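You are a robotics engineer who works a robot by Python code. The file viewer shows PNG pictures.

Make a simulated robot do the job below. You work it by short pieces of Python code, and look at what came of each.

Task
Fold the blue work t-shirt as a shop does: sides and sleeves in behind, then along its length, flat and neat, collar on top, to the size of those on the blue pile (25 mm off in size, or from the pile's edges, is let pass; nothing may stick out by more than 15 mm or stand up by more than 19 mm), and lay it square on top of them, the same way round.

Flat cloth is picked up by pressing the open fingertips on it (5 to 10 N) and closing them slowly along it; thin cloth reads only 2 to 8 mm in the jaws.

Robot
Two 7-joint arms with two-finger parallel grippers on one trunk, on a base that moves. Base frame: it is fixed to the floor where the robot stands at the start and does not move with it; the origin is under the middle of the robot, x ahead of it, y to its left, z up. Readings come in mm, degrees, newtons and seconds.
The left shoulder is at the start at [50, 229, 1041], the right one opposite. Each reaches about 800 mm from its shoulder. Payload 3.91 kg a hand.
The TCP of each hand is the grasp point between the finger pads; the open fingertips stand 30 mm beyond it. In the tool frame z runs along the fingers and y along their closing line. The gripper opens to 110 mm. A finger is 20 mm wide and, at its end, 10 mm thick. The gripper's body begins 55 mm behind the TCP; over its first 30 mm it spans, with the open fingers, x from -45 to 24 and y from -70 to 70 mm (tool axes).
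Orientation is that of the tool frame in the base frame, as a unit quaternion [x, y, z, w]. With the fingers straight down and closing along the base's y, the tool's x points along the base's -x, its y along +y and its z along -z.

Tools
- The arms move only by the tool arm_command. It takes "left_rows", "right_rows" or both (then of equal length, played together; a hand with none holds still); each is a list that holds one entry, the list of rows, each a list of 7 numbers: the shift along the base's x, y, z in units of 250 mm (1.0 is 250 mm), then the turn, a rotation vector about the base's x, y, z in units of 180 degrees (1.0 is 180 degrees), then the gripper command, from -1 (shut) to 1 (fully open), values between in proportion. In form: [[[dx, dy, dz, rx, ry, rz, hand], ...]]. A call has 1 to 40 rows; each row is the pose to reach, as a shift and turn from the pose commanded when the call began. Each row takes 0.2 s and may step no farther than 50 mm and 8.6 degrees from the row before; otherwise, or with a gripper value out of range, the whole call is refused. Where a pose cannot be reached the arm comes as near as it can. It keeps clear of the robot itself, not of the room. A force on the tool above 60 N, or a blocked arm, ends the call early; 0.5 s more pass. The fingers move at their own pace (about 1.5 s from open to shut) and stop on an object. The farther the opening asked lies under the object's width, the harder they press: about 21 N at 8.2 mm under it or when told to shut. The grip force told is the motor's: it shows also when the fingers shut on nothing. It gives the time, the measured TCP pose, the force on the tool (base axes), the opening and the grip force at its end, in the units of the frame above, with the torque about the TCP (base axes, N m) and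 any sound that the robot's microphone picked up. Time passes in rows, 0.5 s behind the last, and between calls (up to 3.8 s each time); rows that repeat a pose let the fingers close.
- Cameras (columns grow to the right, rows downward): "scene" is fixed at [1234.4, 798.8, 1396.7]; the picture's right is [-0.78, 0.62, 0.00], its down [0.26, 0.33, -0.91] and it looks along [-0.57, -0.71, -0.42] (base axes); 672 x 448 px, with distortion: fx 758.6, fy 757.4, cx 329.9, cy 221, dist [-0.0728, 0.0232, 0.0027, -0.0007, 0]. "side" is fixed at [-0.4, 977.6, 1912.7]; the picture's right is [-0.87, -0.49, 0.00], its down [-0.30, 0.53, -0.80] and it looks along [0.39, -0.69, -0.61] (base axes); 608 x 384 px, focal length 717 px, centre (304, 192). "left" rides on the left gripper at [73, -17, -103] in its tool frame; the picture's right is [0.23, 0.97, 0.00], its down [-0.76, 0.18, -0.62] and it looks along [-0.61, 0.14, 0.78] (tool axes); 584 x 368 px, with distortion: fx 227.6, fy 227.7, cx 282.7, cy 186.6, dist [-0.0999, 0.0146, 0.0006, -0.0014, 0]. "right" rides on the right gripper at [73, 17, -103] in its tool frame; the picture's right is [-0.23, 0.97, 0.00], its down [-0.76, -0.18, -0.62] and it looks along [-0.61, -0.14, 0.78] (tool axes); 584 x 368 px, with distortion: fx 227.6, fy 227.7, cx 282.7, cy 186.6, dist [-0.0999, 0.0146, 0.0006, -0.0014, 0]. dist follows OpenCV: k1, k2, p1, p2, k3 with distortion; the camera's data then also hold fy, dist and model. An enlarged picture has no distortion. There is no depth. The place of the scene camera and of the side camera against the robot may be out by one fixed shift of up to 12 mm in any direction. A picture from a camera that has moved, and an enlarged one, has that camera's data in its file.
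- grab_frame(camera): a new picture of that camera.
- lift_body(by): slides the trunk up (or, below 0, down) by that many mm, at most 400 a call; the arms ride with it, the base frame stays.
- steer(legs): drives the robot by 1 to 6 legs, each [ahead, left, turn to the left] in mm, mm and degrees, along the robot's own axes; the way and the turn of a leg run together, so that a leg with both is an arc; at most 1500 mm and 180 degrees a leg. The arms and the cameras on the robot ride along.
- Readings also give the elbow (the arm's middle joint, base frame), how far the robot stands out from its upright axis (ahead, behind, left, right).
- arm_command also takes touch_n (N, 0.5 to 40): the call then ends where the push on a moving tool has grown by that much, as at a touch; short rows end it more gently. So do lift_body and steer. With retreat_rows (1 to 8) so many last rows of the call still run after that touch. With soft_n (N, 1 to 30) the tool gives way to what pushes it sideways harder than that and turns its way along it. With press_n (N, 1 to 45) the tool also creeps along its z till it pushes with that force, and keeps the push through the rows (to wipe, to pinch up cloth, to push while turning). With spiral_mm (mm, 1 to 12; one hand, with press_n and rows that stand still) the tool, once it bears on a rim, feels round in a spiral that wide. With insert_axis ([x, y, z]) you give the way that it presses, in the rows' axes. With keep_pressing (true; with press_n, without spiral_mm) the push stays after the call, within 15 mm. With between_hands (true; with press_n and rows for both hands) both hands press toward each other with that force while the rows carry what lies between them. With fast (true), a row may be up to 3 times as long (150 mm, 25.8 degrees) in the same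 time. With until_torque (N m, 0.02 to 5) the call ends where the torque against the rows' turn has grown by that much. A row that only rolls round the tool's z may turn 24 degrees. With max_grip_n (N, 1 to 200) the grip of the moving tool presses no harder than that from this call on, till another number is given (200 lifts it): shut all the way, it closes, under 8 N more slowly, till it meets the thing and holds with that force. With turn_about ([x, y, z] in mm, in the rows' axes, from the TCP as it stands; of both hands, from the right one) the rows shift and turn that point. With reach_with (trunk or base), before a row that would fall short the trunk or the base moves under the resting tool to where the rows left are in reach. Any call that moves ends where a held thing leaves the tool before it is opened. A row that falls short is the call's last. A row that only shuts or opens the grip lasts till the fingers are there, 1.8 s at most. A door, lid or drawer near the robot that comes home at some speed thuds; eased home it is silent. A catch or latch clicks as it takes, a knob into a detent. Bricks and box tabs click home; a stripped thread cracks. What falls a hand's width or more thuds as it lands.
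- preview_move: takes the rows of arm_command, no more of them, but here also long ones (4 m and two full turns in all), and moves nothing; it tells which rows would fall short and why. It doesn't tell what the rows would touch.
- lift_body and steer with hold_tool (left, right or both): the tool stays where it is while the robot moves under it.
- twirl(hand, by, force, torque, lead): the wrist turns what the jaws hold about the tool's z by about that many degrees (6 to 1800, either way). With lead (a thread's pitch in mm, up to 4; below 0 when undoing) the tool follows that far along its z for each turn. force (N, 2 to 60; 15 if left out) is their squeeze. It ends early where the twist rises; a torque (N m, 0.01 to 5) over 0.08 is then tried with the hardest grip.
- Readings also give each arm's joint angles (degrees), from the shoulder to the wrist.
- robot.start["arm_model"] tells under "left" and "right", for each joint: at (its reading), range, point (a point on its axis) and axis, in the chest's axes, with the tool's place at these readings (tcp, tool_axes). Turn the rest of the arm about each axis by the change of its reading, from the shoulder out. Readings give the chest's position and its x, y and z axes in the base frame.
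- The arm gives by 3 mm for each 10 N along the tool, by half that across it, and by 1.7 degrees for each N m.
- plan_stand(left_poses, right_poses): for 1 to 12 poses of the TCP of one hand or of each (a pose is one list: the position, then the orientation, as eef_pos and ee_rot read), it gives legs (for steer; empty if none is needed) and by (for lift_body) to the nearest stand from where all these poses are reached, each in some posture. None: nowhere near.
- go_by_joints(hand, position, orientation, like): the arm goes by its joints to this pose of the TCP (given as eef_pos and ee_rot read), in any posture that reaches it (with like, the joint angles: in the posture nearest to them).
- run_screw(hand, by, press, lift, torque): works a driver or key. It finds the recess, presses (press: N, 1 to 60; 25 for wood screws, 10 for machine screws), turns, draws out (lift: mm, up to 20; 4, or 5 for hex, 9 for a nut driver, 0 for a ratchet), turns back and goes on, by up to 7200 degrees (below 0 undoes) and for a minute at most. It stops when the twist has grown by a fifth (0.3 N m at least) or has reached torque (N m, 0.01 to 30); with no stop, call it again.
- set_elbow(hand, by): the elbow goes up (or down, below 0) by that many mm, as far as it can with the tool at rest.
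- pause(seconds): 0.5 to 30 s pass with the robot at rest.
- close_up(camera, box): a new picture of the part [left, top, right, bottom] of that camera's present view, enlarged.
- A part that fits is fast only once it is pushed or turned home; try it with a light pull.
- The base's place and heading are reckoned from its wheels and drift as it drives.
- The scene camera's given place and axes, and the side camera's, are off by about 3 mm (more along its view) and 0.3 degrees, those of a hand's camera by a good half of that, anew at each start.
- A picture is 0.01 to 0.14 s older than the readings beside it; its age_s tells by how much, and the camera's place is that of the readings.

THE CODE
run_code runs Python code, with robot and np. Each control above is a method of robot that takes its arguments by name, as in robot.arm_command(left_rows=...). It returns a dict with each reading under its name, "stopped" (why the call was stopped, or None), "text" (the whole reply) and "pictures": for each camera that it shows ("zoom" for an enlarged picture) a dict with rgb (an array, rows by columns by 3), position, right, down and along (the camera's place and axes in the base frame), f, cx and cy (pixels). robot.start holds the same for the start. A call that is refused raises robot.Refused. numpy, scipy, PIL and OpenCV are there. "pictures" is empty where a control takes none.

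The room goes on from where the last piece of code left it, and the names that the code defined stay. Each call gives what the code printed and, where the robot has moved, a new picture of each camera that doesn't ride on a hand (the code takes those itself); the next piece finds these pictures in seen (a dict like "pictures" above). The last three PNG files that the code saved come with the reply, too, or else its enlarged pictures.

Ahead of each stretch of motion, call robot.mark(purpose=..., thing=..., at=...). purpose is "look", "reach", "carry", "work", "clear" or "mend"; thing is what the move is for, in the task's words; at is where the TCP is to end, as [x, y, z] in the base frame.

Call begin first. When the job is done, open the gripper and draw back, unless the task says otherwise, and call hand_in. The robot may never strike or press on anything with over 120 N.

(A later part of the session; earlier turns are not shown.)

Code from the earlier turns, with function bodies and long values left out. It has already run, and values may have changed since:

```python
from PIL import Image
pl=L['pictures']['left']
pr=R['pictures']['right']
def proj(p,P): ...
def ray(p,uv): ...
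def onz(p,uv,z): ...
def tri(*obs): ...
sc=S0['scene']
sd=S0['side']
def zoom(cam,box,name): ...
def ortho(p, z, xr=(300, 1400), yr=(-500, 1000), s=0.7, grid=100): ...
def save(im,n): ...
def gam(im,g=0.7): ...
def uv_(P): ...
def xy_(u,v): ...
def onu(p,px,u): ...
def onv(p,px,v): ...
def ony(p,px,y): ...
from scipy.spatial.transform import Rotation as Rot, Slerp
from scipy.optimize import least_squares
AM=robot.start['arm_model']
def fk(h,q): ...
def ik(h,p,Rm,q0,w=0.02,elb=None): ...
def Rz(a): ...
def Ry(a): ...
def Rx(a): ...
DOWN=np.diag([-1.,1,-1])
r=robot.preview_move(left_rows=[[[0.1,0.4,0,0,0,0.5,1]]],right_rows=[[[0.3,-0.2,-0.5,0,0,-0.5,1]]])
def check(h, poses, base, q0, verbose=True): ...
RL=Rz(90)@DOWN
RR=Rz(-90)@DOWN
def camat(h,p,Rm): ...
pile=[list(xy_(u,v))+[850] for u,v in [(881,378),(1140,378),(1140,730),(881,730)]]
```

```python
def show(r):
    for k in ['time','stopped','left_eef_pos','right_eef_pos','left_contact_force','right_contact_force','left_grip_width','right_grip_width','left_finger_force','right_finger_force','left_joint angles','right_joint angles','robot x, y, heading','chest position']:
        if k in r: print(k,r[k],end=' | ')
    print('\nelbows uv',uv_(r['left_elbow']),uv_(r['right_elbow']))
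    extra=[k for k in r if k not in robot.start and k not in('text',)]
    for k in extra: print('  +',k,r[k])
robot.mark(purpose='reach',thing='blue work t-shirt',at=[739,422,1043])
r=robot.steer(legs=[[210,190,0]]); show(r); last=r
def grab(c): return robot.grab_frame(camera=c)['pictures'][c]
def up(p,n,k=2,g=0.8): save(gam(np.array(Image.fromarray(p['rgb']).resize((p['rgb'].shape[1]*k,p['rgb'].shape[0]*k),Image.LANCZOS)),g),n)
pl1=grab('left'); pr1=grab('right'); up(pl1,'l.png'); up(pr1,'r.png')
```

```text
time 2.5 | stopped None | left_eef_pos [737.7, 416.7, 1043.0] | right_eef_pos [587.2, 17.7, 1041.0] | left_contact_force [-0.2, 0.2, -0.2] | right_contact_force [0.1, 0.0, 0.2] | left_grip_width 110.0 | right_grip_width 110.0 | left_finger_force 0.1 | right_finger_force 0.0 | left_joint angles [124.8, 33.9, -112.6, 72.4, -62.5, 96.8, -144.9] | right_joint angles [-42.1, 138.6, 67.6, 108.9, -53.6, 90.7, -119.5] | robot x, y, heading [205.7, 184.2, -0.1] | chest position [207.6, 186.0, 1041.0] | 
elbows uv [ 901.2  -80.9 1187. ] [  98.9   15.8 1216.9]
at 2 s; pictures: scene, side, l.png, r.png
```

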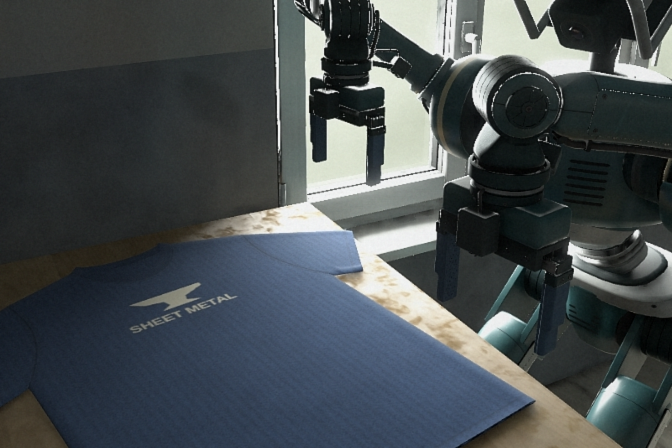

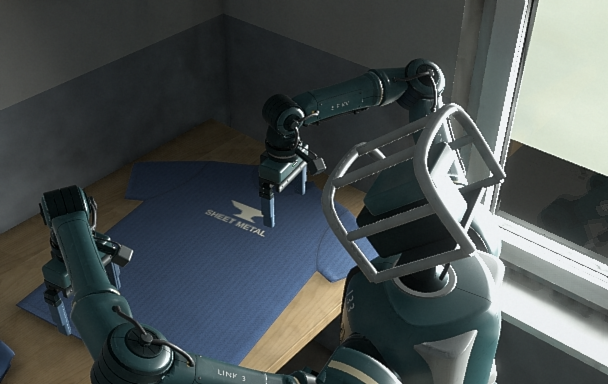

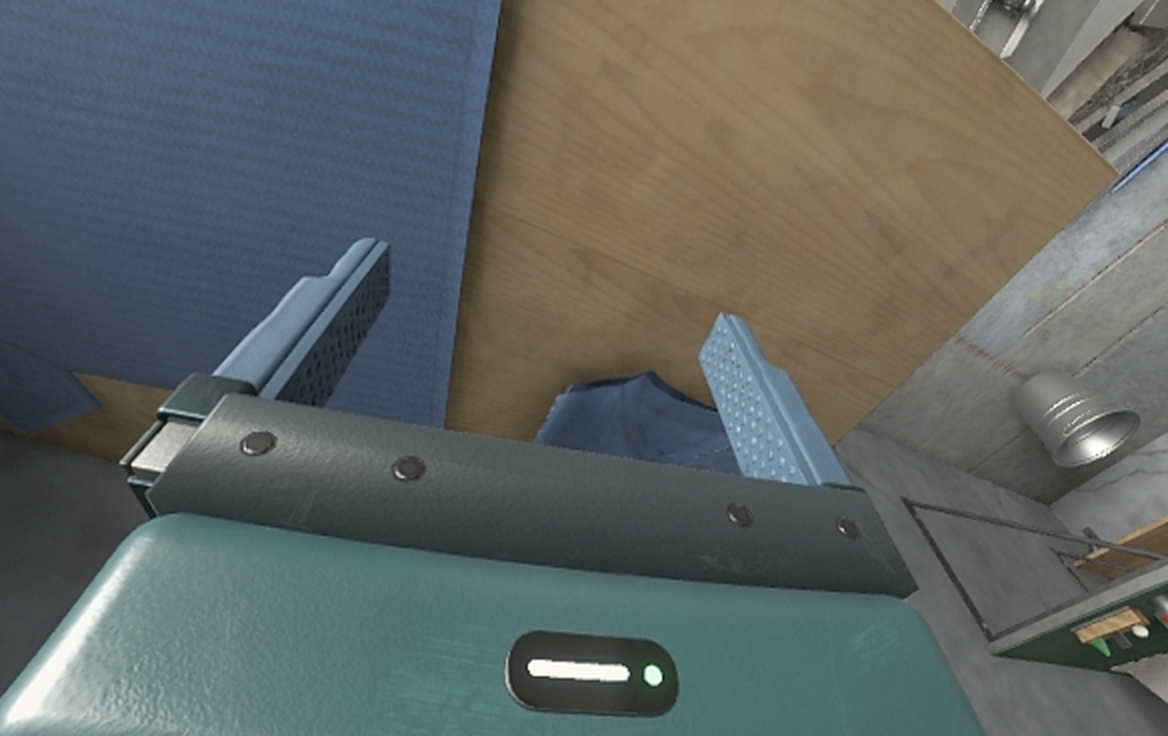

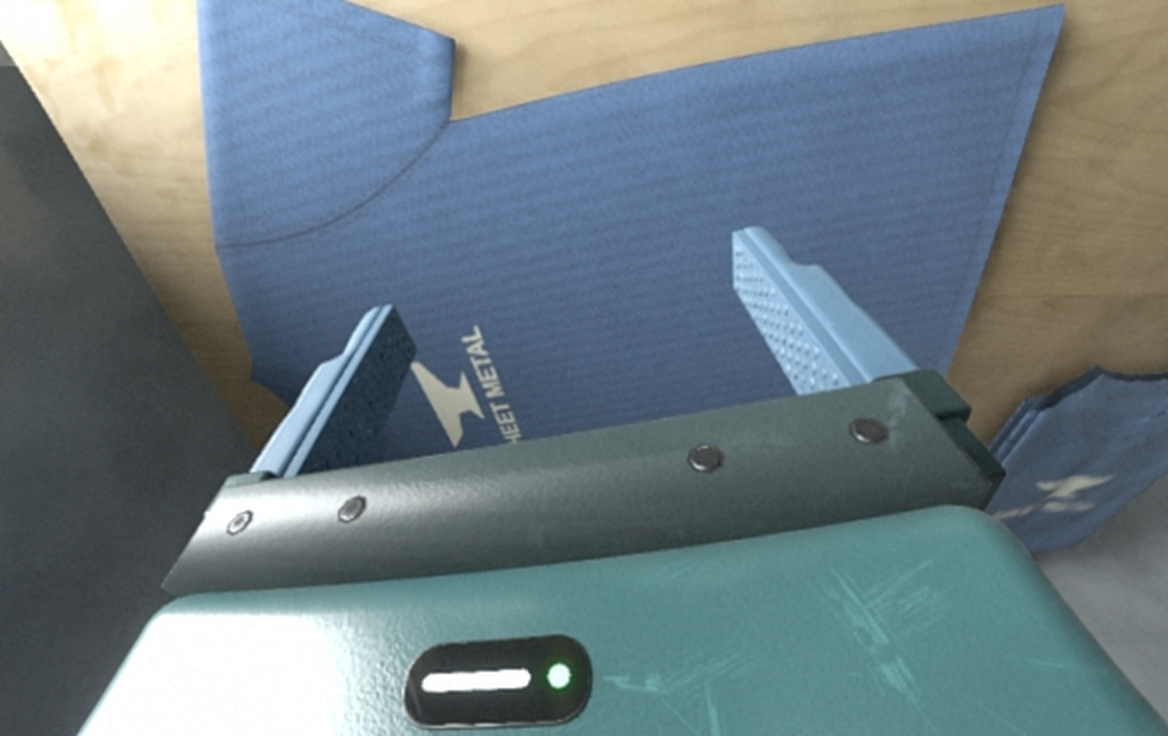

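```python
zl1=zoom('left',[255,165,385,247],'z1.png'); save(gam(zl1['rgb'],0.7),'z1.png')
zr1=zoom('right',[470,170,584,290],'z2.png'); save(gam(zr1['rgb'],0.7),'z2.png')
save(gam(ortho(pr1,798,xr=(400,1400),yr=(-450,850),s=0.8)),'o3.png')
```

```text
at 2 s; pictures: z1.png, z2.png, o3.png
```

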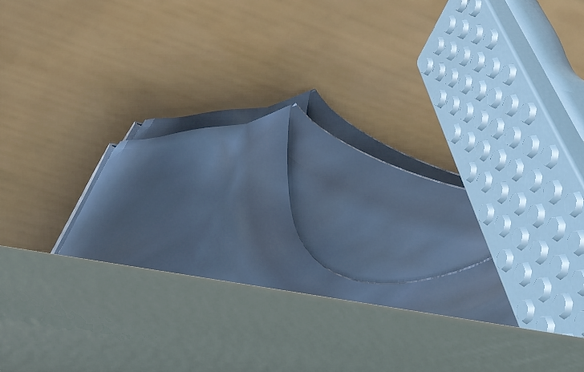

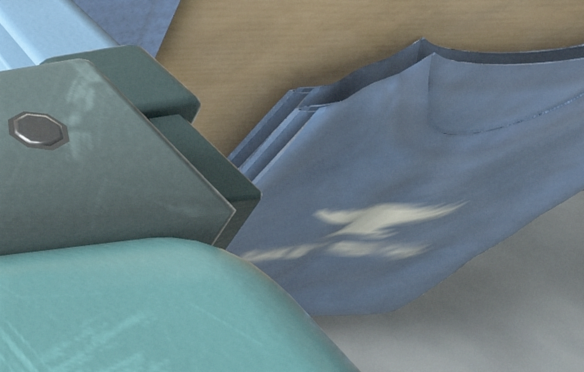

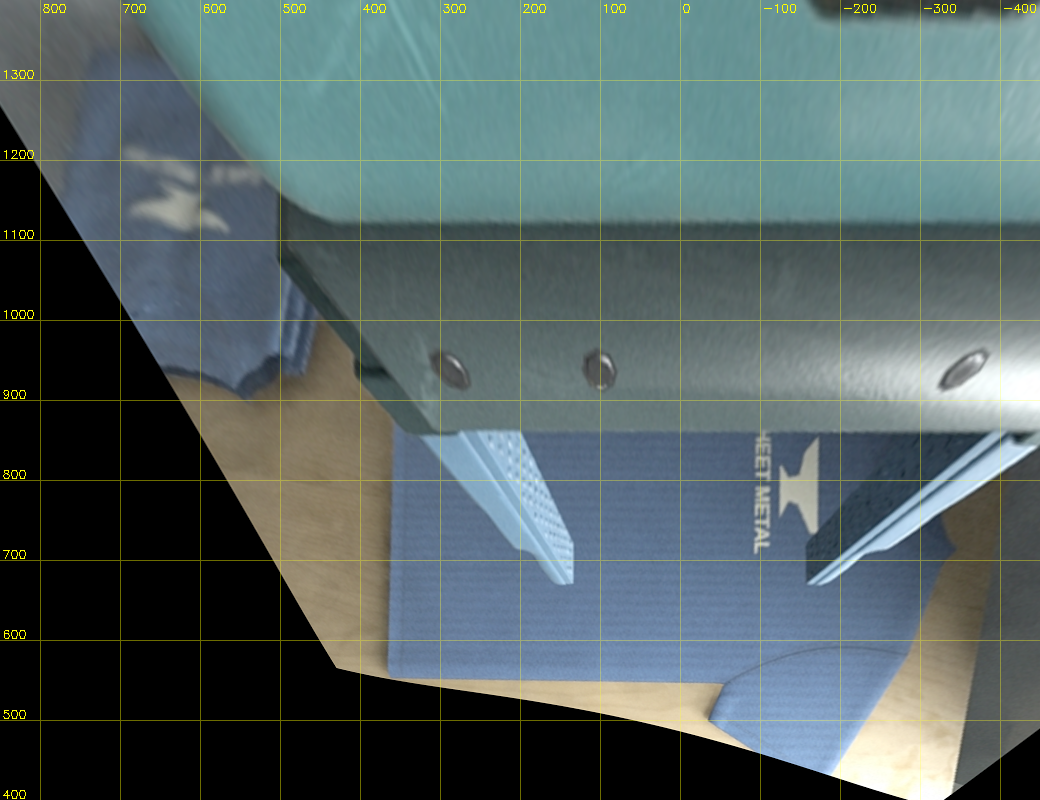

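```python
for n,obs in dict(neck_top=[(zl1,(295,104)),(zr1,(433,53))],neck_low=[(zl1,(313,89)),(zr1,(423,39))],corner_top=[(zl1,(110,144)),(zr1,(299,107))],corner_low=[(zl1,(135,122)),(zr1,(289,90))]).items():
    X,e=tri(*obs); print(n,X,uv_(X),e)
save(gam(ortho(zl1,825,xr=(850,1100),yr=(400,720),s=3,grid=50)),'o1.png')
save(gam(ortho(zr1,825,xr=(850,1350),yr=(400,780),s=2,grid=50)),'o2.png')
```

```text
neck_top [901.8 533.9 815.7] [943.7 337.5 815.7] [array([ 5.3, -8.9]), array([-2.4,  6. ])]
neck_low [905.5 546.1 797.5] [956.4 338.8 797.5] [array([ 4.9, -8. ]), array([-2.4,  5.5])]
corner_top [937.7 462.2 819.2] [880.1 386.2 819.2] [array([  5.6, -11.2]), array([-1.2,  7. ])]
corner_low [942.  474.4 797. ] [892.9 388.2 797. ] [array([ 4.8, -9.2]), array([-1.3,  5.9])]
at 2 s; pictures: o1.png, o2.png
```

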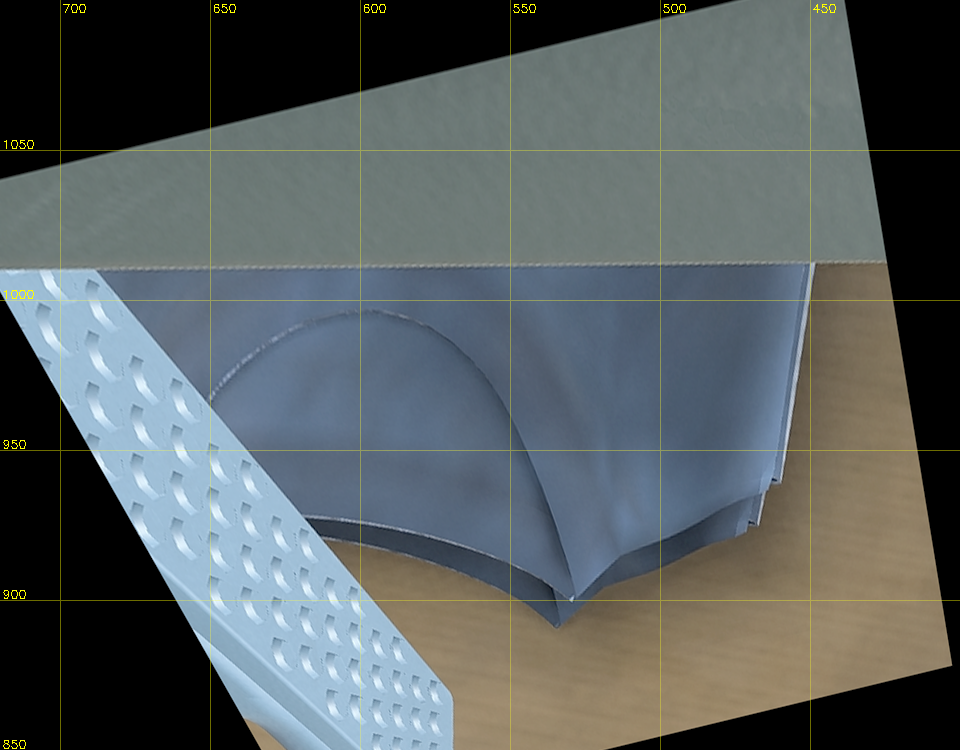

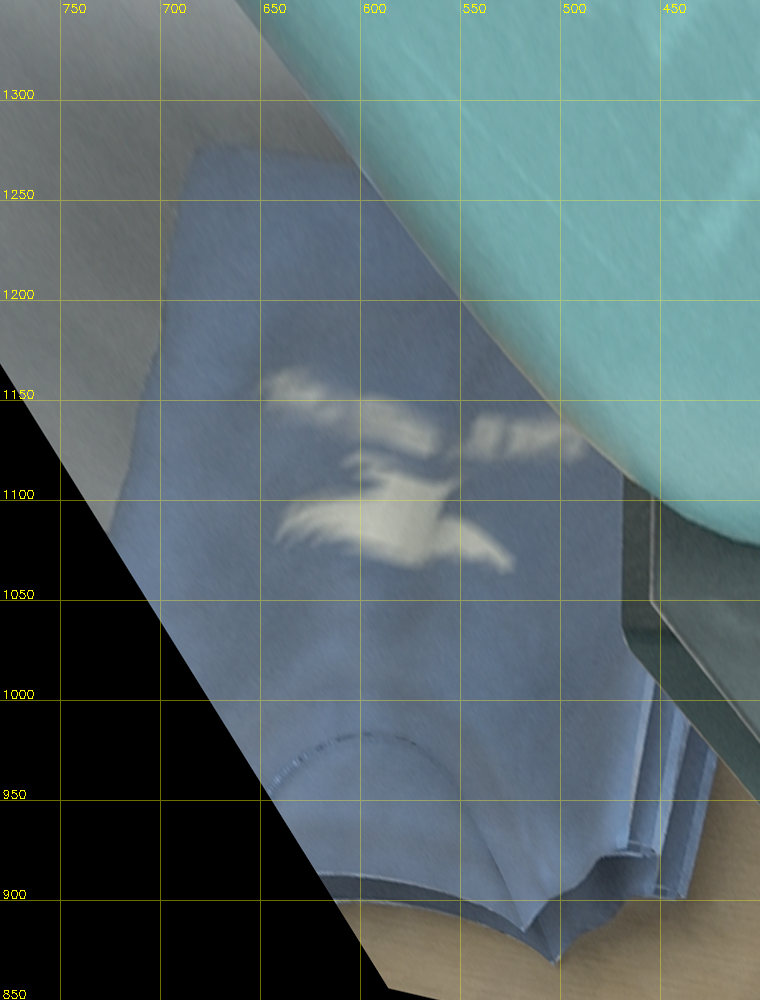

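```python
def pose(r,h): return np.array(r[h+'_eef_pos'],float), Rot.from_quat(r[h+'_ee_rot']).as_matrix()
G={'left':110.,'right':110.}
def g_(w): return float(np.clip(w/55-1,-1,1))
def mkrows(p0,R0,seq):
    return [[ [*map(float,(p-p0)/250), *map(float,Rot.from_matrix(Rm@R0.T).as_rotvec()/np.pi), g_(w)] for p,Rm,w in seq]]
def ease(n,a=0.25,b=0.25):
    t=(np.arange(n)+.5)/n; v=np.minimum(1,np.minimum(t/a if a else 1,(1-t)/b if b else 1)); v=v*np.ones(n); s=np.cumsum(v); return s/s[-1]
def bez(ps,s):
    ps=[np.array(p,float) for p in ps]
    while len(ps)>1: ps=[a*(1-s)+b*s for a,b in zip(ps[:-1],ps[1:])]
    return ps[0]
def rint(R0,R1,s): return Rot.from_rotvec(s*Rot.from_matrix(R1@R0.T).as_rotvec()).as_matrix()@R0
def curve(ps,R0,R1,w0,w1,n,a=0.25,b=0.25,rs=(0,1),ws=(0,1)):
    ss=np.linspace(0,1,200); P=np.array([bez(ps,s) for s in ss]); L=np.r_[0,np.cumsum(np.linalg.norm(np.diff(P,axis=0),axis=1))]
    out=[]
    for e in ease(n,a,b):
        s=np.interp(e*L[-1],L,ss) if L[-1]>1e-6 else e
        f=np.clip((e-rs[0])/(rs[1]-rs[0]),0,1); k=np.clip((e-ws[0])/(ws[1]-ws[0]),0,1)
        out.append((bez(ps,s),rint(R0,R1,f),w0+(w1-w0)*k))
    return out
CMD={h:pose(last,h) for h in('left','right')}
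def steps(h,seq):
    p,Rm=CMD[h]; a=b=0
    for q,Q,w in seq:
        a=max(a,np.linalg.norm(q-p)); b=max(b,np.degrees(np.linalg.norm(Rot.from_matrix(Q@Rm.T).as_rotvec()))); p,Rm=q,Q
    return round(a,1),round(b,1)
def run(left=None,right=None,preview=False,**kw):
    global last
    a={}
    for h,s in(('left',left),('right',right)):
        if s is not None: a[h+'_rows']=mkrows(*CMD[h],s); print(h,'max step',steps(h,s),end='; ')
    if preview: t=robot.preview_move(**a)['text']; print(t); return t
    r=robot.arm_command(**a,**kw); last=r
    for h,s in(('left',left),('right',right)):
        if s is not None:
            G[h]=s[-1][2]
            CMD[h]=(s[-1][0],s[-1][1]) if (r['stopped'] is None and 'press_n' not in kw and 'touch_n' not in kw) else pose(r,h)
    print(); show(r); return r
gl=np.array([661,343,848.]); gr=np.array([653,-283,848.])
sl=curve([CMD['left'][0],gl+[0,0,110],gl],CMD['left'][1],RL,110,60,16,rs=(0,.92))
sr=curve([CMD['right'][0],gr+[0,0,150],gr],CMD['right'][1],RR,110,60,16,rs=(0,.92))
if 'every row' in run(sl,sr,preview=True):
    robot.mark(purpose='reach',thing='blue work t-shirt',at=gl.tolist())
    run(sl,sr)
    pl2=grab('left'); pr2=grab('right'); up(pl2,'l.png'); up(pr2,'r.png')
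```

```text
left max step (np.float64(19.2), np.float64(8.1)); right max step (np.float64(32.9), np.float64(8.1)); every row is in reach
left max step (np.float64(19.2), np.float64(8.1)); right max step (np.float64(32.9), np.float64(8.1)); 
time 6.2 | stopped None | left_eef_pos [661.4, 343.6, 848.1] | right_eef_pos [653.3, -283.3, 847.6] | left_contact_force [-0.1, -0.3, -0.2] | right_contact_force [0.0, 0.0, 0.2] | left_grip_width 60.6 | right_grip_width 60.6 | left_finger_force 0.0 | right_finger_force 0.2 | left_joint angles [118.3, 32.7, -127.6, 103.5, -70.0, 65.4, -31.4] | right_joint angles [-52.7, 111.0, 40.5, 88.9, -76.8, 76.6, -77.7] | robot x, y, heading [206.1, 184.5, -0.1] | chest position [207.9, 186.2, 1040.6] | 
elbows uv [ 902.6  -61.8 1158. ] [  -4.3  -27.8 1103. ]
  + left joints allow a turn about the tool's z of [140.0, -210.0]
  + right joints allow a turn about the tool's z of [270.0, -90.0]
at 6 s; pictures: scene, side, l.png, r.png
```

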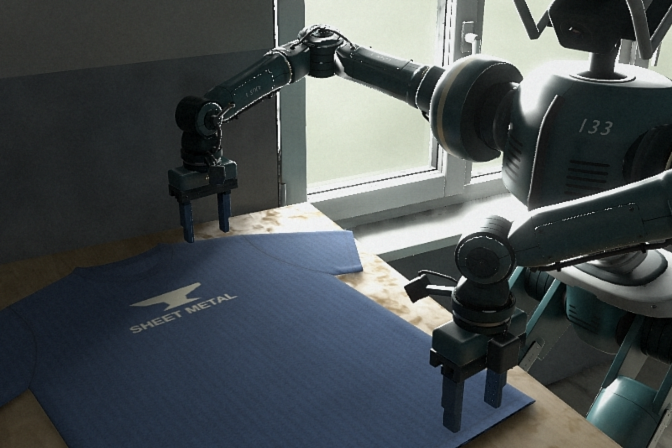

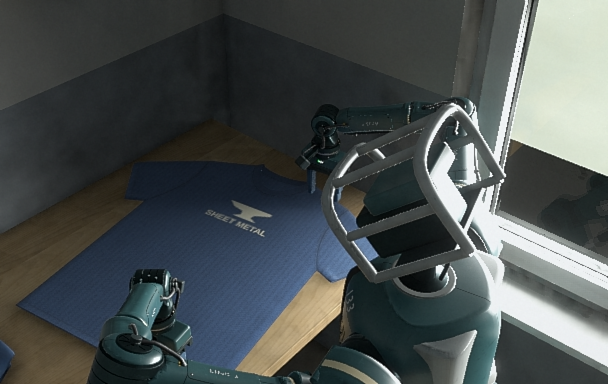

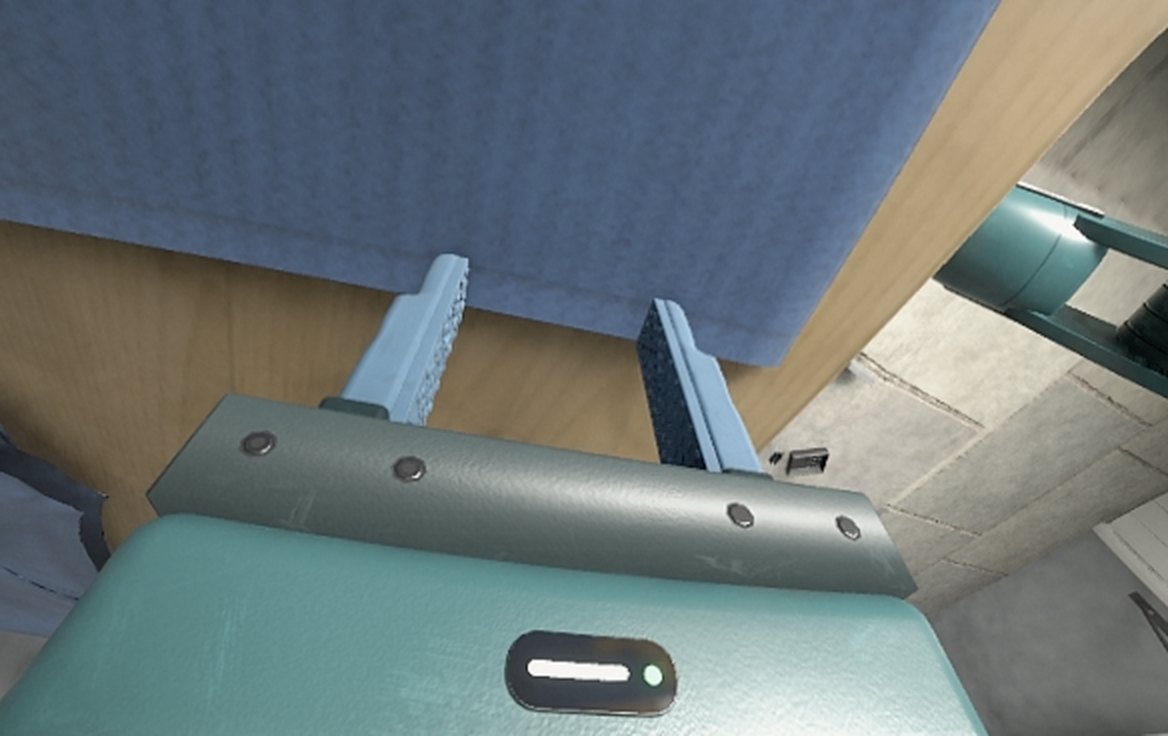

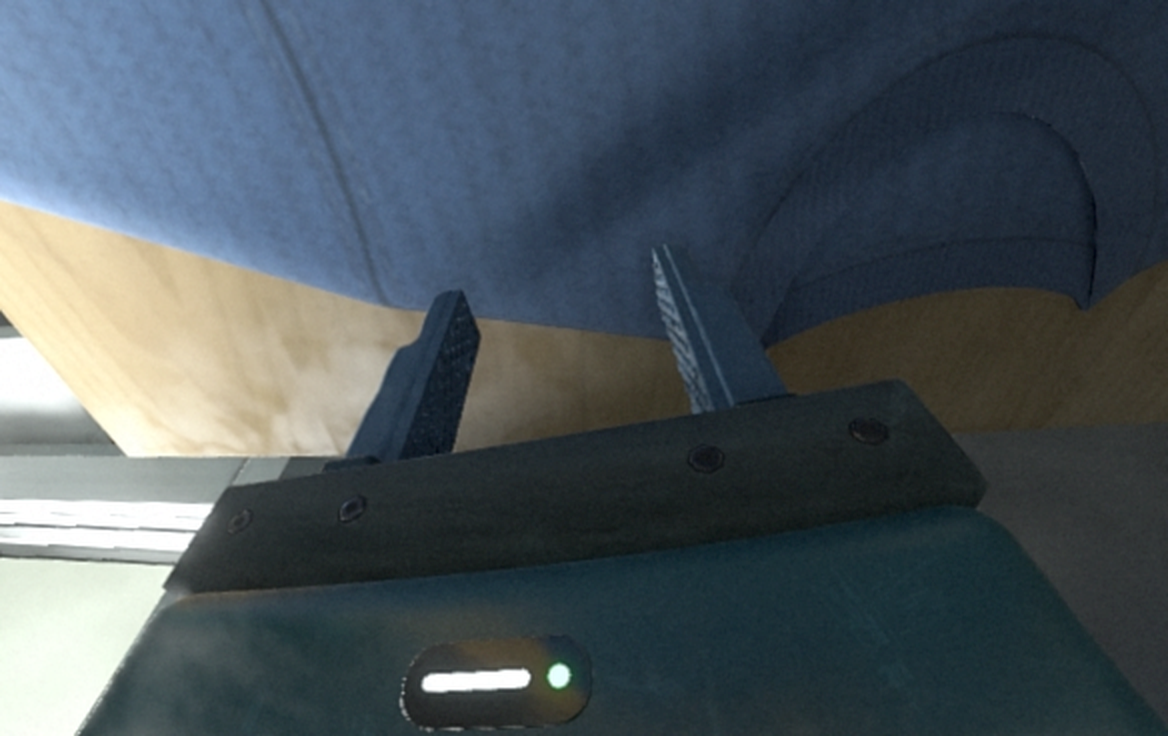

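```python
for n,q in dict(hemcorner=(391,183),hem_mid=(280,160.5),hem_far=(0,110),side=(500,0)).items(): print(n,onz(pl2,q,798))
for n,q in dict(sh_seam=(193,152),e1=(241,160),e2=(330,169),neck_near=(384,172),neck_far=(543,154.5),sleeve=(0,100),tablecorner=(65,228)).items(): print(n,onz(pr2,q,798))
X,e=tri((pl2,(391,183)),(pr1,(531.5,2.5))); print(X,e)
X,e=tri((pr2,(193,152)),(pr1,(108.5,122.5))); print(X,e)
X,e=tri((pl2,(53,248)),(zl1,(313,89)),(zr1,(423,39))); print('pile neck low',X,e)
X,e=tri((pl2,(39,257)),(zl1,(295,104)),(zr1,(433,53))); print('pile neck top',X,e)
```

```text
hemcorner [558.5 365.1 798. ]
hem_mid [658.1 365.2 798. ]
hem_far [877.8 365.8 798. ]
side [559.2 228.  798. ]
sh_seam [ 582.4 -279.2  798. ]
e1 [ 616.7 -294.7  798. ]
e2 [ 684.2 -318.6  798. ]
neck_near [ 728.3 -331.3  798. ]
neck_far [ 872.7 -342.7  798. ]
sleeve [ 455.9 -201.1  798. ]
tablecorner [ 390.4 -332.2  798. ]
[554.6 367.9 792.6] [array([-0.1, -0.5]), array([ 0.4, -0.1])]
[ 581.2 -280.6  797.2] [array([-0.3,  1.3]), array([0.7, 0. ])]
pile neck low [903.4 544.2 800.9] [array([ 0.8, -1.2]), array([ 3.9, -7.8]), array([1.3, 6.5])]
pile neck top [898.4 530.8 821.1] [array([ 1.9, -2. ]), array([ 3. , -8.3]), array([3.7, 7.9])]
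at 6 s; pictures: none, as the robot has not moved
```

```python
def pinchseq(p,Rm,w0,dz=8,nstill=7,step=5,d=(0,0)):
    p0=np.array(p,float); d=np.r_[d,0]
    s=[(p0+d*.6+[0,0,-dz*.6],Rm,w0),(p0+d+[0,0,-dz],Rm,w0)]; pe=s[-1][0]
    s+=[(pe,Rm,w0)]*nstill
    w=w0
    while w>step+1e-6: w-=step; s.append((pe,Rm,w))
    s+=[(pe,Rm,0)]*2
    return s
robot.mark(purpose='reach',thing='blue work t-shirt',at=[661,346,828])
r=run(pinchseq(CMD['left'][0],RL,60,d=(0,3)),pinchseq(CMD['right'][0],RR,60,d=(2,0)),press_n=7)
print(r['text'])
pl3=grab('left'); pr3=grab('right'); up(pl3,'l.png'); up(pr3,'r.png')
```

```text
left max step (np.float64(5.1), np.float64(0.0)); right max step (np.float64(4.9), np.float64(0.0)); 
time 16.3 | stopped None | left_eef_pos [661.3, 345.9, 831.9] | right_eef_pos [656.7, -282.2, 830.3] | left_contact_force [0.4, 0.1, 5.6] | right_contact_force [0.6, 0.1, 7.4] | left_grip_width 6.8 | right_grip_width 4.7 | left_finger_force 4.1 | right_finger_force 21.3 | left_joint angles [116.2, 33.0, -128.1, 103.6, -72.3, 63.7, -30.7] | right_joint angles [-55.0, 112.1, 39.4, 88.2, -76.5, 73.0, -77.4] | robot x, y, heading [206.1, 184.5, -0.1] | chest position [207.2, 186.5, 1040.7] | 
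elbows uv [ 904.2  -58.1 1147.9] [  -1.1  -21.1 1102. ]
  + left_mean force [0.12, 0.01, 6.79]
  + right_mean force [0.16, 0.1, 6.57]
  + left joints allow a turn about the tool's z of [140.0, -210.0]
  + right joints allow a turn about the tool's z of [270.0, -90.0]
time: 16.3
left_eef_pos: [661.3, 345.9, 831.9]
left_ee_rot: [-0.707, 0.707, -0.002, 0.001]
left_contact_force: [0.4, 0.1, 5.6]
left_mean force: [0.12, 0.01, 6.79]
left_ft_torque: [0.05, 0.05, -0.01]
left_grip_width: 6.8
left_finger_force: 4.1
left_joint angles: [116.2, 33.0, -128.1, 103.6, -72.3, 63.7, -30.7]
left_elbow: [505.9, 569.9, 1147.9]
right_eef_pos: [656.7, -282.2, 830.3]
right_ee_rot: [0.708, 0.707, 0.001, 0.003]
right_contact_force: [0.6, 0.1, 7.4]
right_mean force: [0.16, 0.1, 6.57]
right_ft_torque: [0.07, -0.06, 0.0]
right_grip_width: 4.7
right_finger_force: 21.3
right_joint angles: [-55.0, 112.1, 39.4, 88.2, -76.5, 73.0, -77.4]
right_elbow: [371.1, -326.1, 1102.0]
left joints allow a turn about the tool's z of: [140.0, -210.0]
right joints allow a turn about the tool's z of: [270.0, -90.0]
trunk travel left (down, up): [-261.0, 242.0]
robot x, y, heading: [206.1, 184.5, -0.1]
stands out: [510.0, 300.0, 460.0, 570.0]
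chest position: [207.2, 186.5, 1040.7]
chest axes: [[1.0, -0.003, 0.001], [0.003, 1.0, -0.0004], [-0.001, 0.0004, 1.0]]
at 16 s; pictures: scene, side, l.png, r.png
```

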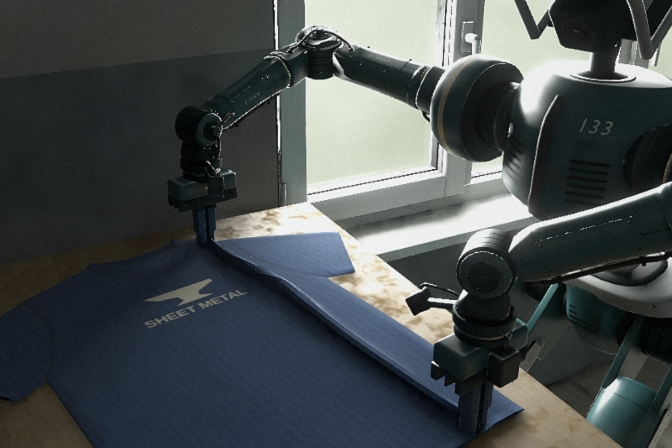

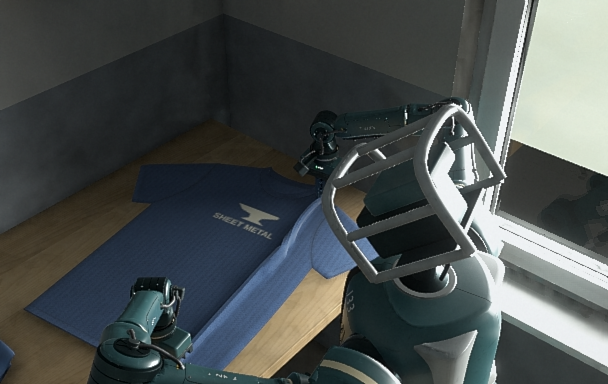

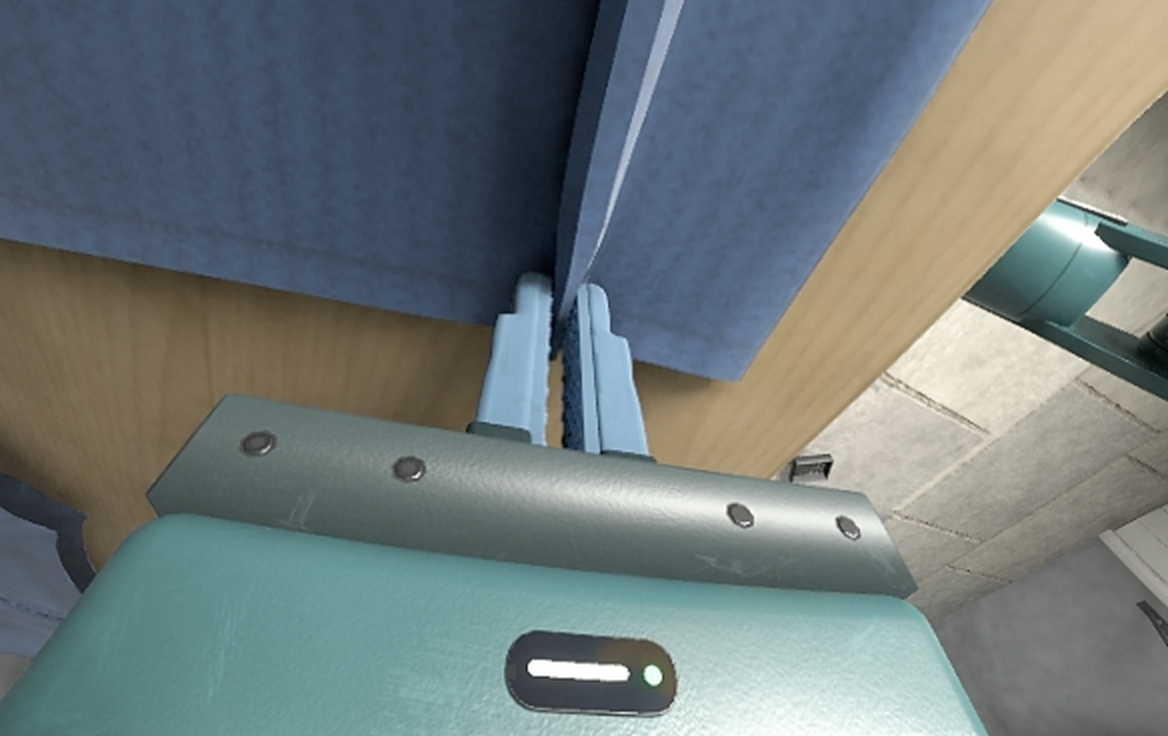

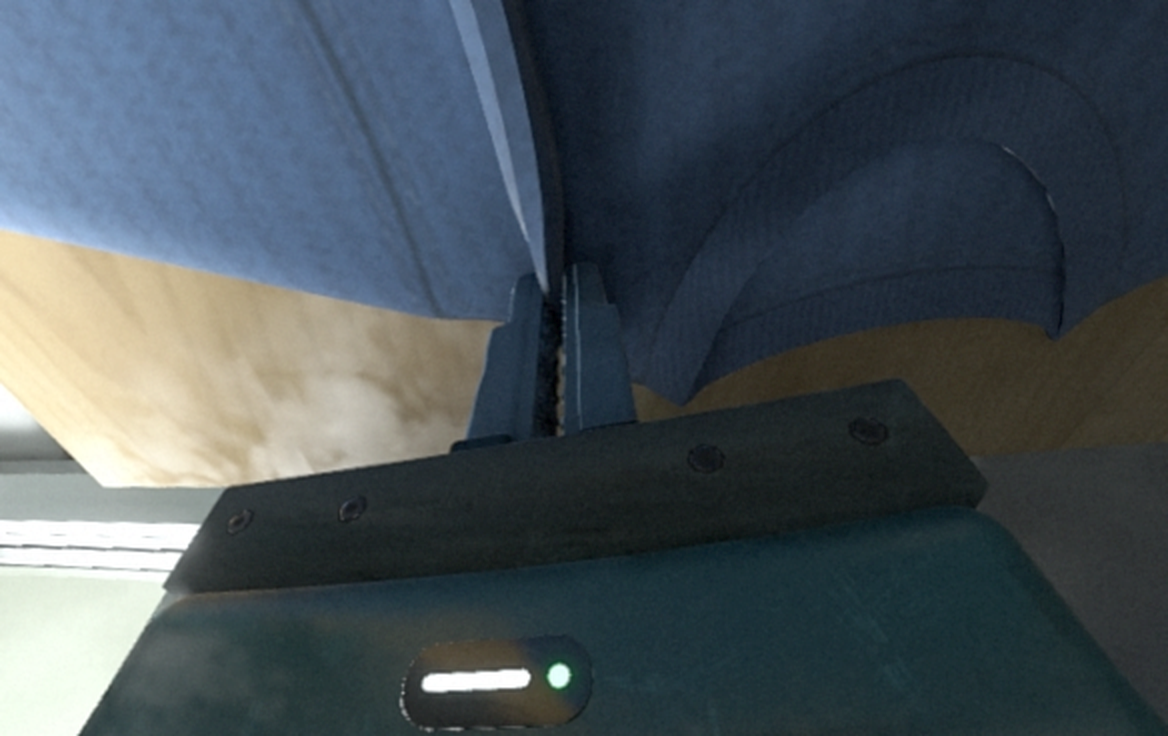

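```python
pL,pR=CMD['left'][0].copy(),CMD['right'][0].copy()
tl=np.array([661,349,960.]); tr=np.array([657,-285,960.])
sl=[(pL,CMD['left'][1],0)]+curve([pL,tl],CMD['left'][1],Ry(-8)@RL,0,0,8)
sr=[(pR,CMD['right'][1],0)]+curve([pR,tr],CMD['right'][1],Ry(-8)@RR,0,0,8)
robot.mark(purpose='work',thing='blue work t-shirt',at=tl.tolist())
run(sl,sr)
pl4=grab('left'); pr4=grab('right'); up(pl4,'l.png'); up(pr4,'r.png')
z=zoom('scene',[380,280,632,448],'z1.png'); save(gam(z['rgb'],0.6),'z1.png')
```

```text
left max step (np.float64(21.4), np.float64(1.3)); right max step (np.float64(21.6), np.float64(1.3)); 
time 18.7 | stopped None | left_eef_pos [661.2, 349.3, 956.8] | right_eef_pos [656.1, -286.1, 955.5] | left_contact_force [0.3, -1.3, -0.8] | right_contact_force [0.0, 1.0, -0.5] | left_grip_width 5.7 | right_grip_width 4.5 | left_finger_force 1.9 | right_finger_force 20.5 | left_joint angles [128.2, 38.2, -118.9, 106.6, -69.3, 75.7, -30.2] | right_joint angles [-33.8, 109.5, 37.7, 90.7, -75.3, 84.4, -77.7] | robot x, y, heading [206.1, 184.5, -0.1] | chest position [208.0, 186.2, 1040.7] | 
elbows uv [ 918.3 -102.3 1191. ] [ -13.   -57.6 1127.1]
  + left joints allow a turn about the tool's z of [140.0, -210.0]
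  + right joints allow a turn about the tool's z of [250.0, -90.0]
at 20 s; pictures: scene, side, l.png, r.png, z1.png
```

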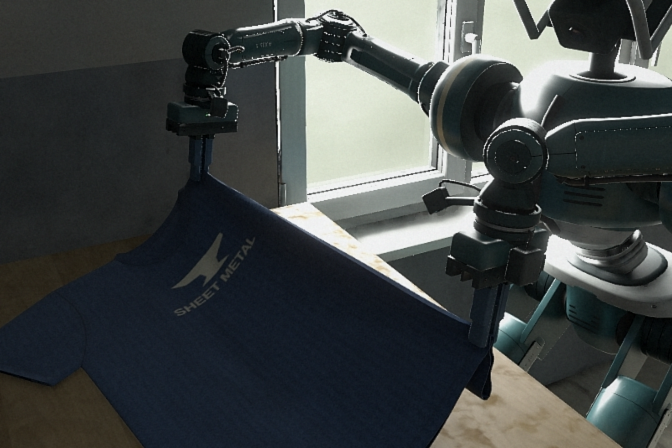

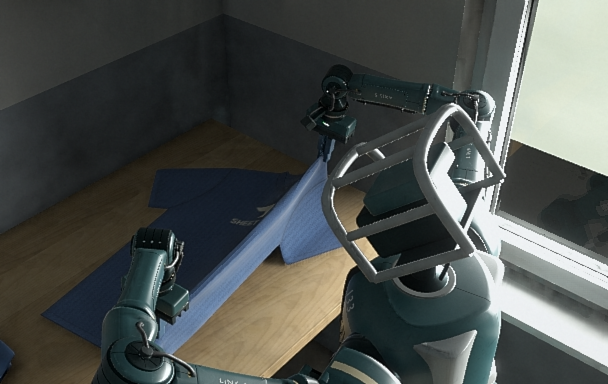

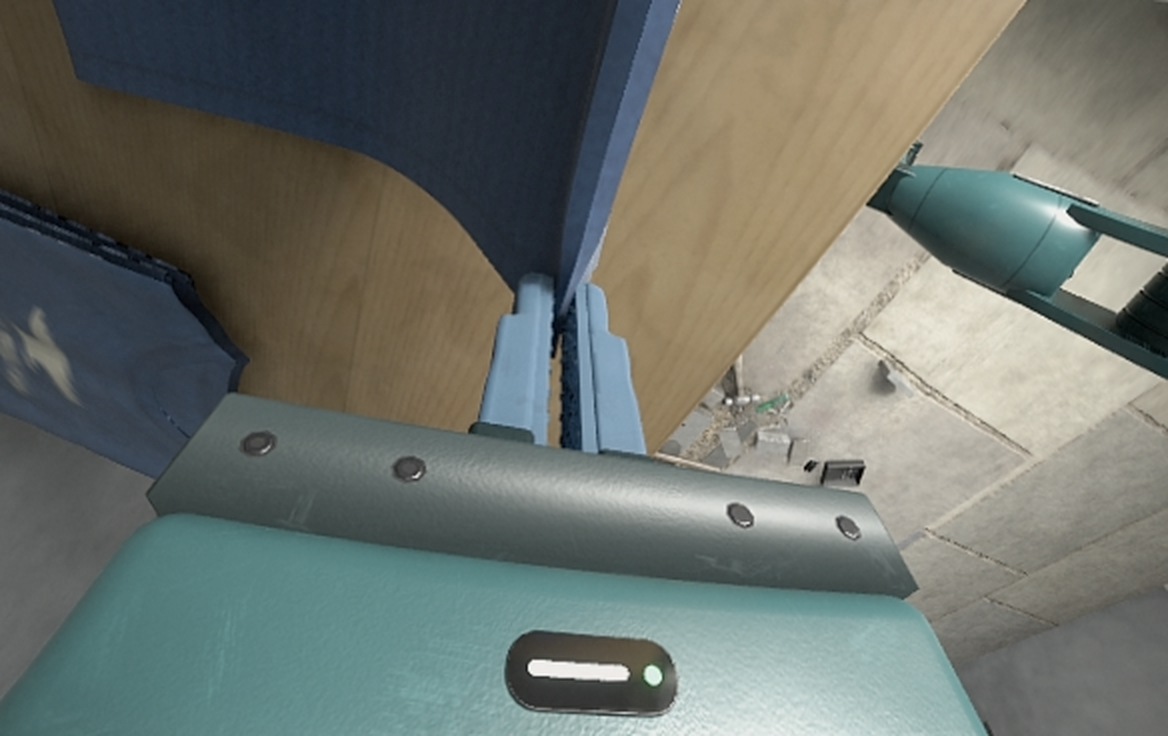

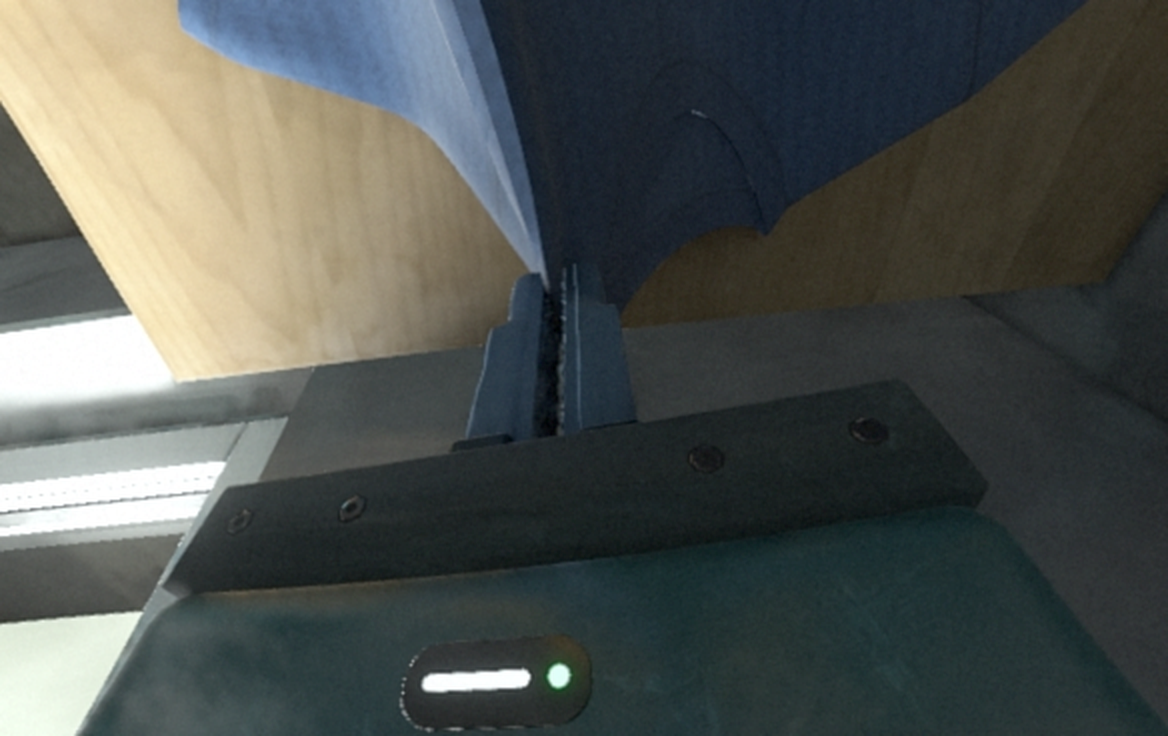

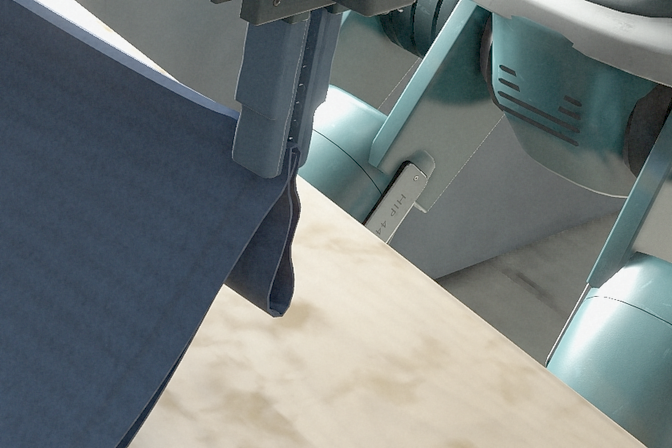

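```python
r=run([(CMD['left'][0],CMD['left'][1],0)]*3,None,max_grip_n=25)
```

```text
left max step (0, 0); 
time 23.5 | stopped None | left_eef_pos [661.1, 349.2, 956.4] | right_eef_pos [655.9, -286.0, 955.4] | left_contact_force [0.4, -1.3, -0.9] | right_contact_force [0.0, 0.9, -0.5] | left_grip_width 5.7 | right_grip_width 4.5 | left_finger_force 2.2 | right_finger_force 20.6 | left_joint angles [128.2, 38.2, -118.9, 106.6, -69.4, 75.7, -30.1] | right_joint angles [-33.8, 109.5, 37.7, 90.7, -75.3, 84.4, -77.7] | robot x, y, heading [206.1, 184.5, -0.1] | chest position [208.0, 186.2, 1040.7] | 
elbows uv [ 918.3 -102.4 1190. ] [ -13.   -57.6 1127.1]
  + left_mean force [0.33, -1.34, -0.79]
  + right_mean force [-0.04, 0.87, -0.5]
  + left joints allow a turn about the tool's z of [140.0, -210.0]
at 24 s; pictures: scene, side
```

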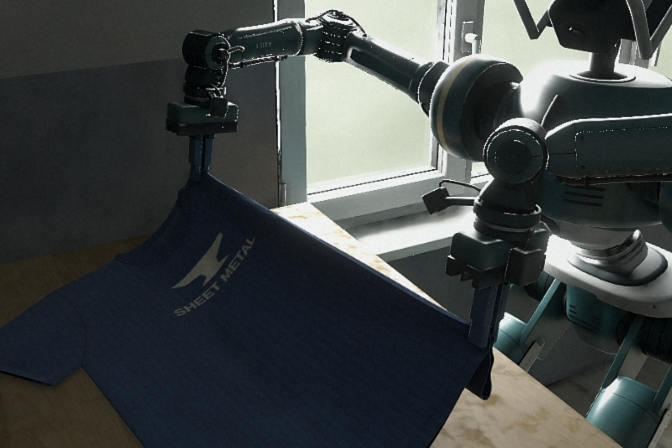

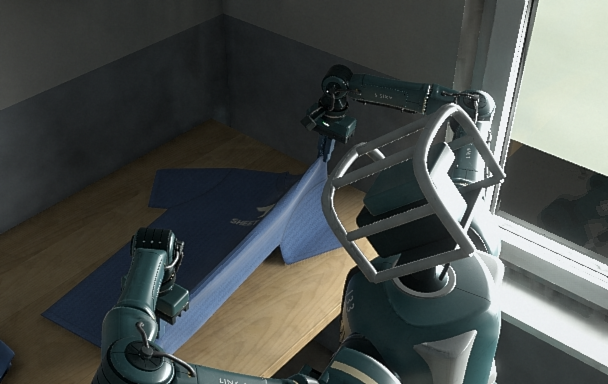

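```python
p,Rm=CMD['left']
robot.mark(purpose='mend',thing='blue work t-shirt',at=p.tolist())
r=run([(p,Rm,5),(p,Rm,5),(p,Rm,5),(p,Rm,0),(p,Rm,0)],None,max_grip_n=200)
```

```text
left max step (0, 0); 
time 29.8 | stopped None | left_eef_pos [661.1, 349.2, 956.4] | right_eef_pos [655.9, -286.0, 955.4] | left_contact_force [0.2, -1.4, -0.5] | right_contact_force [0.0, 0.8, -0.5] | left_grip_width 5.7 | right_grip_width 4.5 | left_finger_force 2.0 | right_finger_force 21.0 | left_joint angles [128.2, 38.2, -118.9, 106.6, -69.4, 75.7, -30.1] | right_joint angles [-33.8, 109.5, 37.7, 90.7, -75.3, 84.4, -77.7] | robot x, y, heading [206.1, 184.5, -0.1] | chest position [208.0, 186.2, 1040.7] | 
elbows uv [ 918.3 -102.4 1190. ] [ -12.9  -56.5 1127.1]
  + left_mean force [0.32, -1.36, -0.76]
  + right_mean force [-0.03, 0.88, -0.52]
  + left joints allow a turn about the tool's z of [140.0, -210.0]
at 30 s; pictures: scene, side
```

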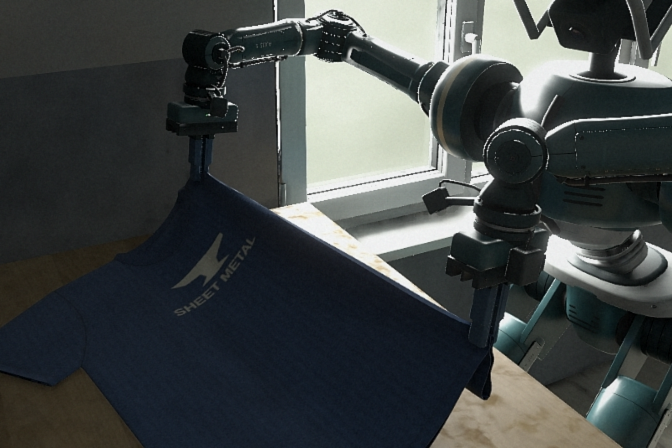

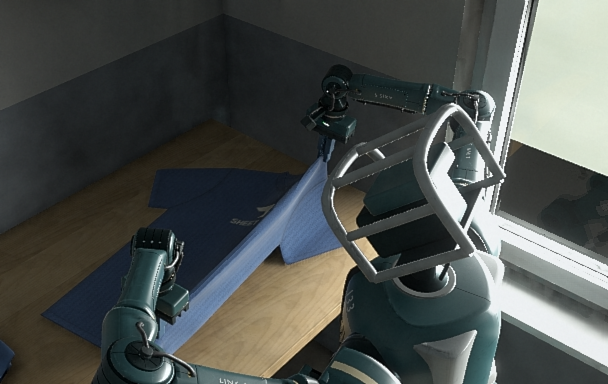

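```python
for h in CMD: CMD[h]=(np.array(last[h+'_eef_pos'],float),CMD[h][1])
tl=np.array([590,346,837.]); tr=np.array([590,-283,840.])
sl=curve([CMD['left'][0],tl],CMD['left'][1],RL,0,0,9)
sr=curve([CMD['right'][0],tr],CMD['right'][1],RR,0,0,9)
robot.mark(purpose='mend',thing='blue work t-shirt',at=tl.tolist())
run(sl,sr)
pl5=grab('left'); up(pl5,'l.png')
z=zoom('scene',[420,280,672,448],'z1.png'); save(gam(z['rgb'],0.6),'z1.png')
```

```text
left max step (np.float64(20.5), np.float64(1.2)); right max step (np.float64(19.6), np.float64(1.2)); 
time 32.4 | stopped None | left_eef_pos [590.0, 346.0, 838.4] | right_eef_pos [590.0, -282.8, 840.5] | left_contact_force [0.9, -0.2, 2.5] | right_contact_force [0.5, 0.2, 0.5] | left_grip_width 6.8 | right_grip_width 4.5 | left_finger_force 4.3 | right_finger_force 20.6 | left_joint angles [118.6, 39.6, -125.8, 120.0, -77.9, 65.7, -19.1] | right_joint angles [-36.8, 97.2, 30.5, 103.2, -85.8, 82.3, -73.4] | robot x, y, heading [206.1, 184.5, -0.1] | chest position [208.0, 186.2, 1040.2] | 
elbows uv [ 928.3  -85.2 1149.1] [ -37.3  -87.5 1068.8]
  + left joints allow a turn about the tool's z of [150.0, -200.0]
  + right joints allow a turn about the tool's z of [240.0, -90.0]
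at 32 s; pictures: scene, side, l.png, z1.png
```

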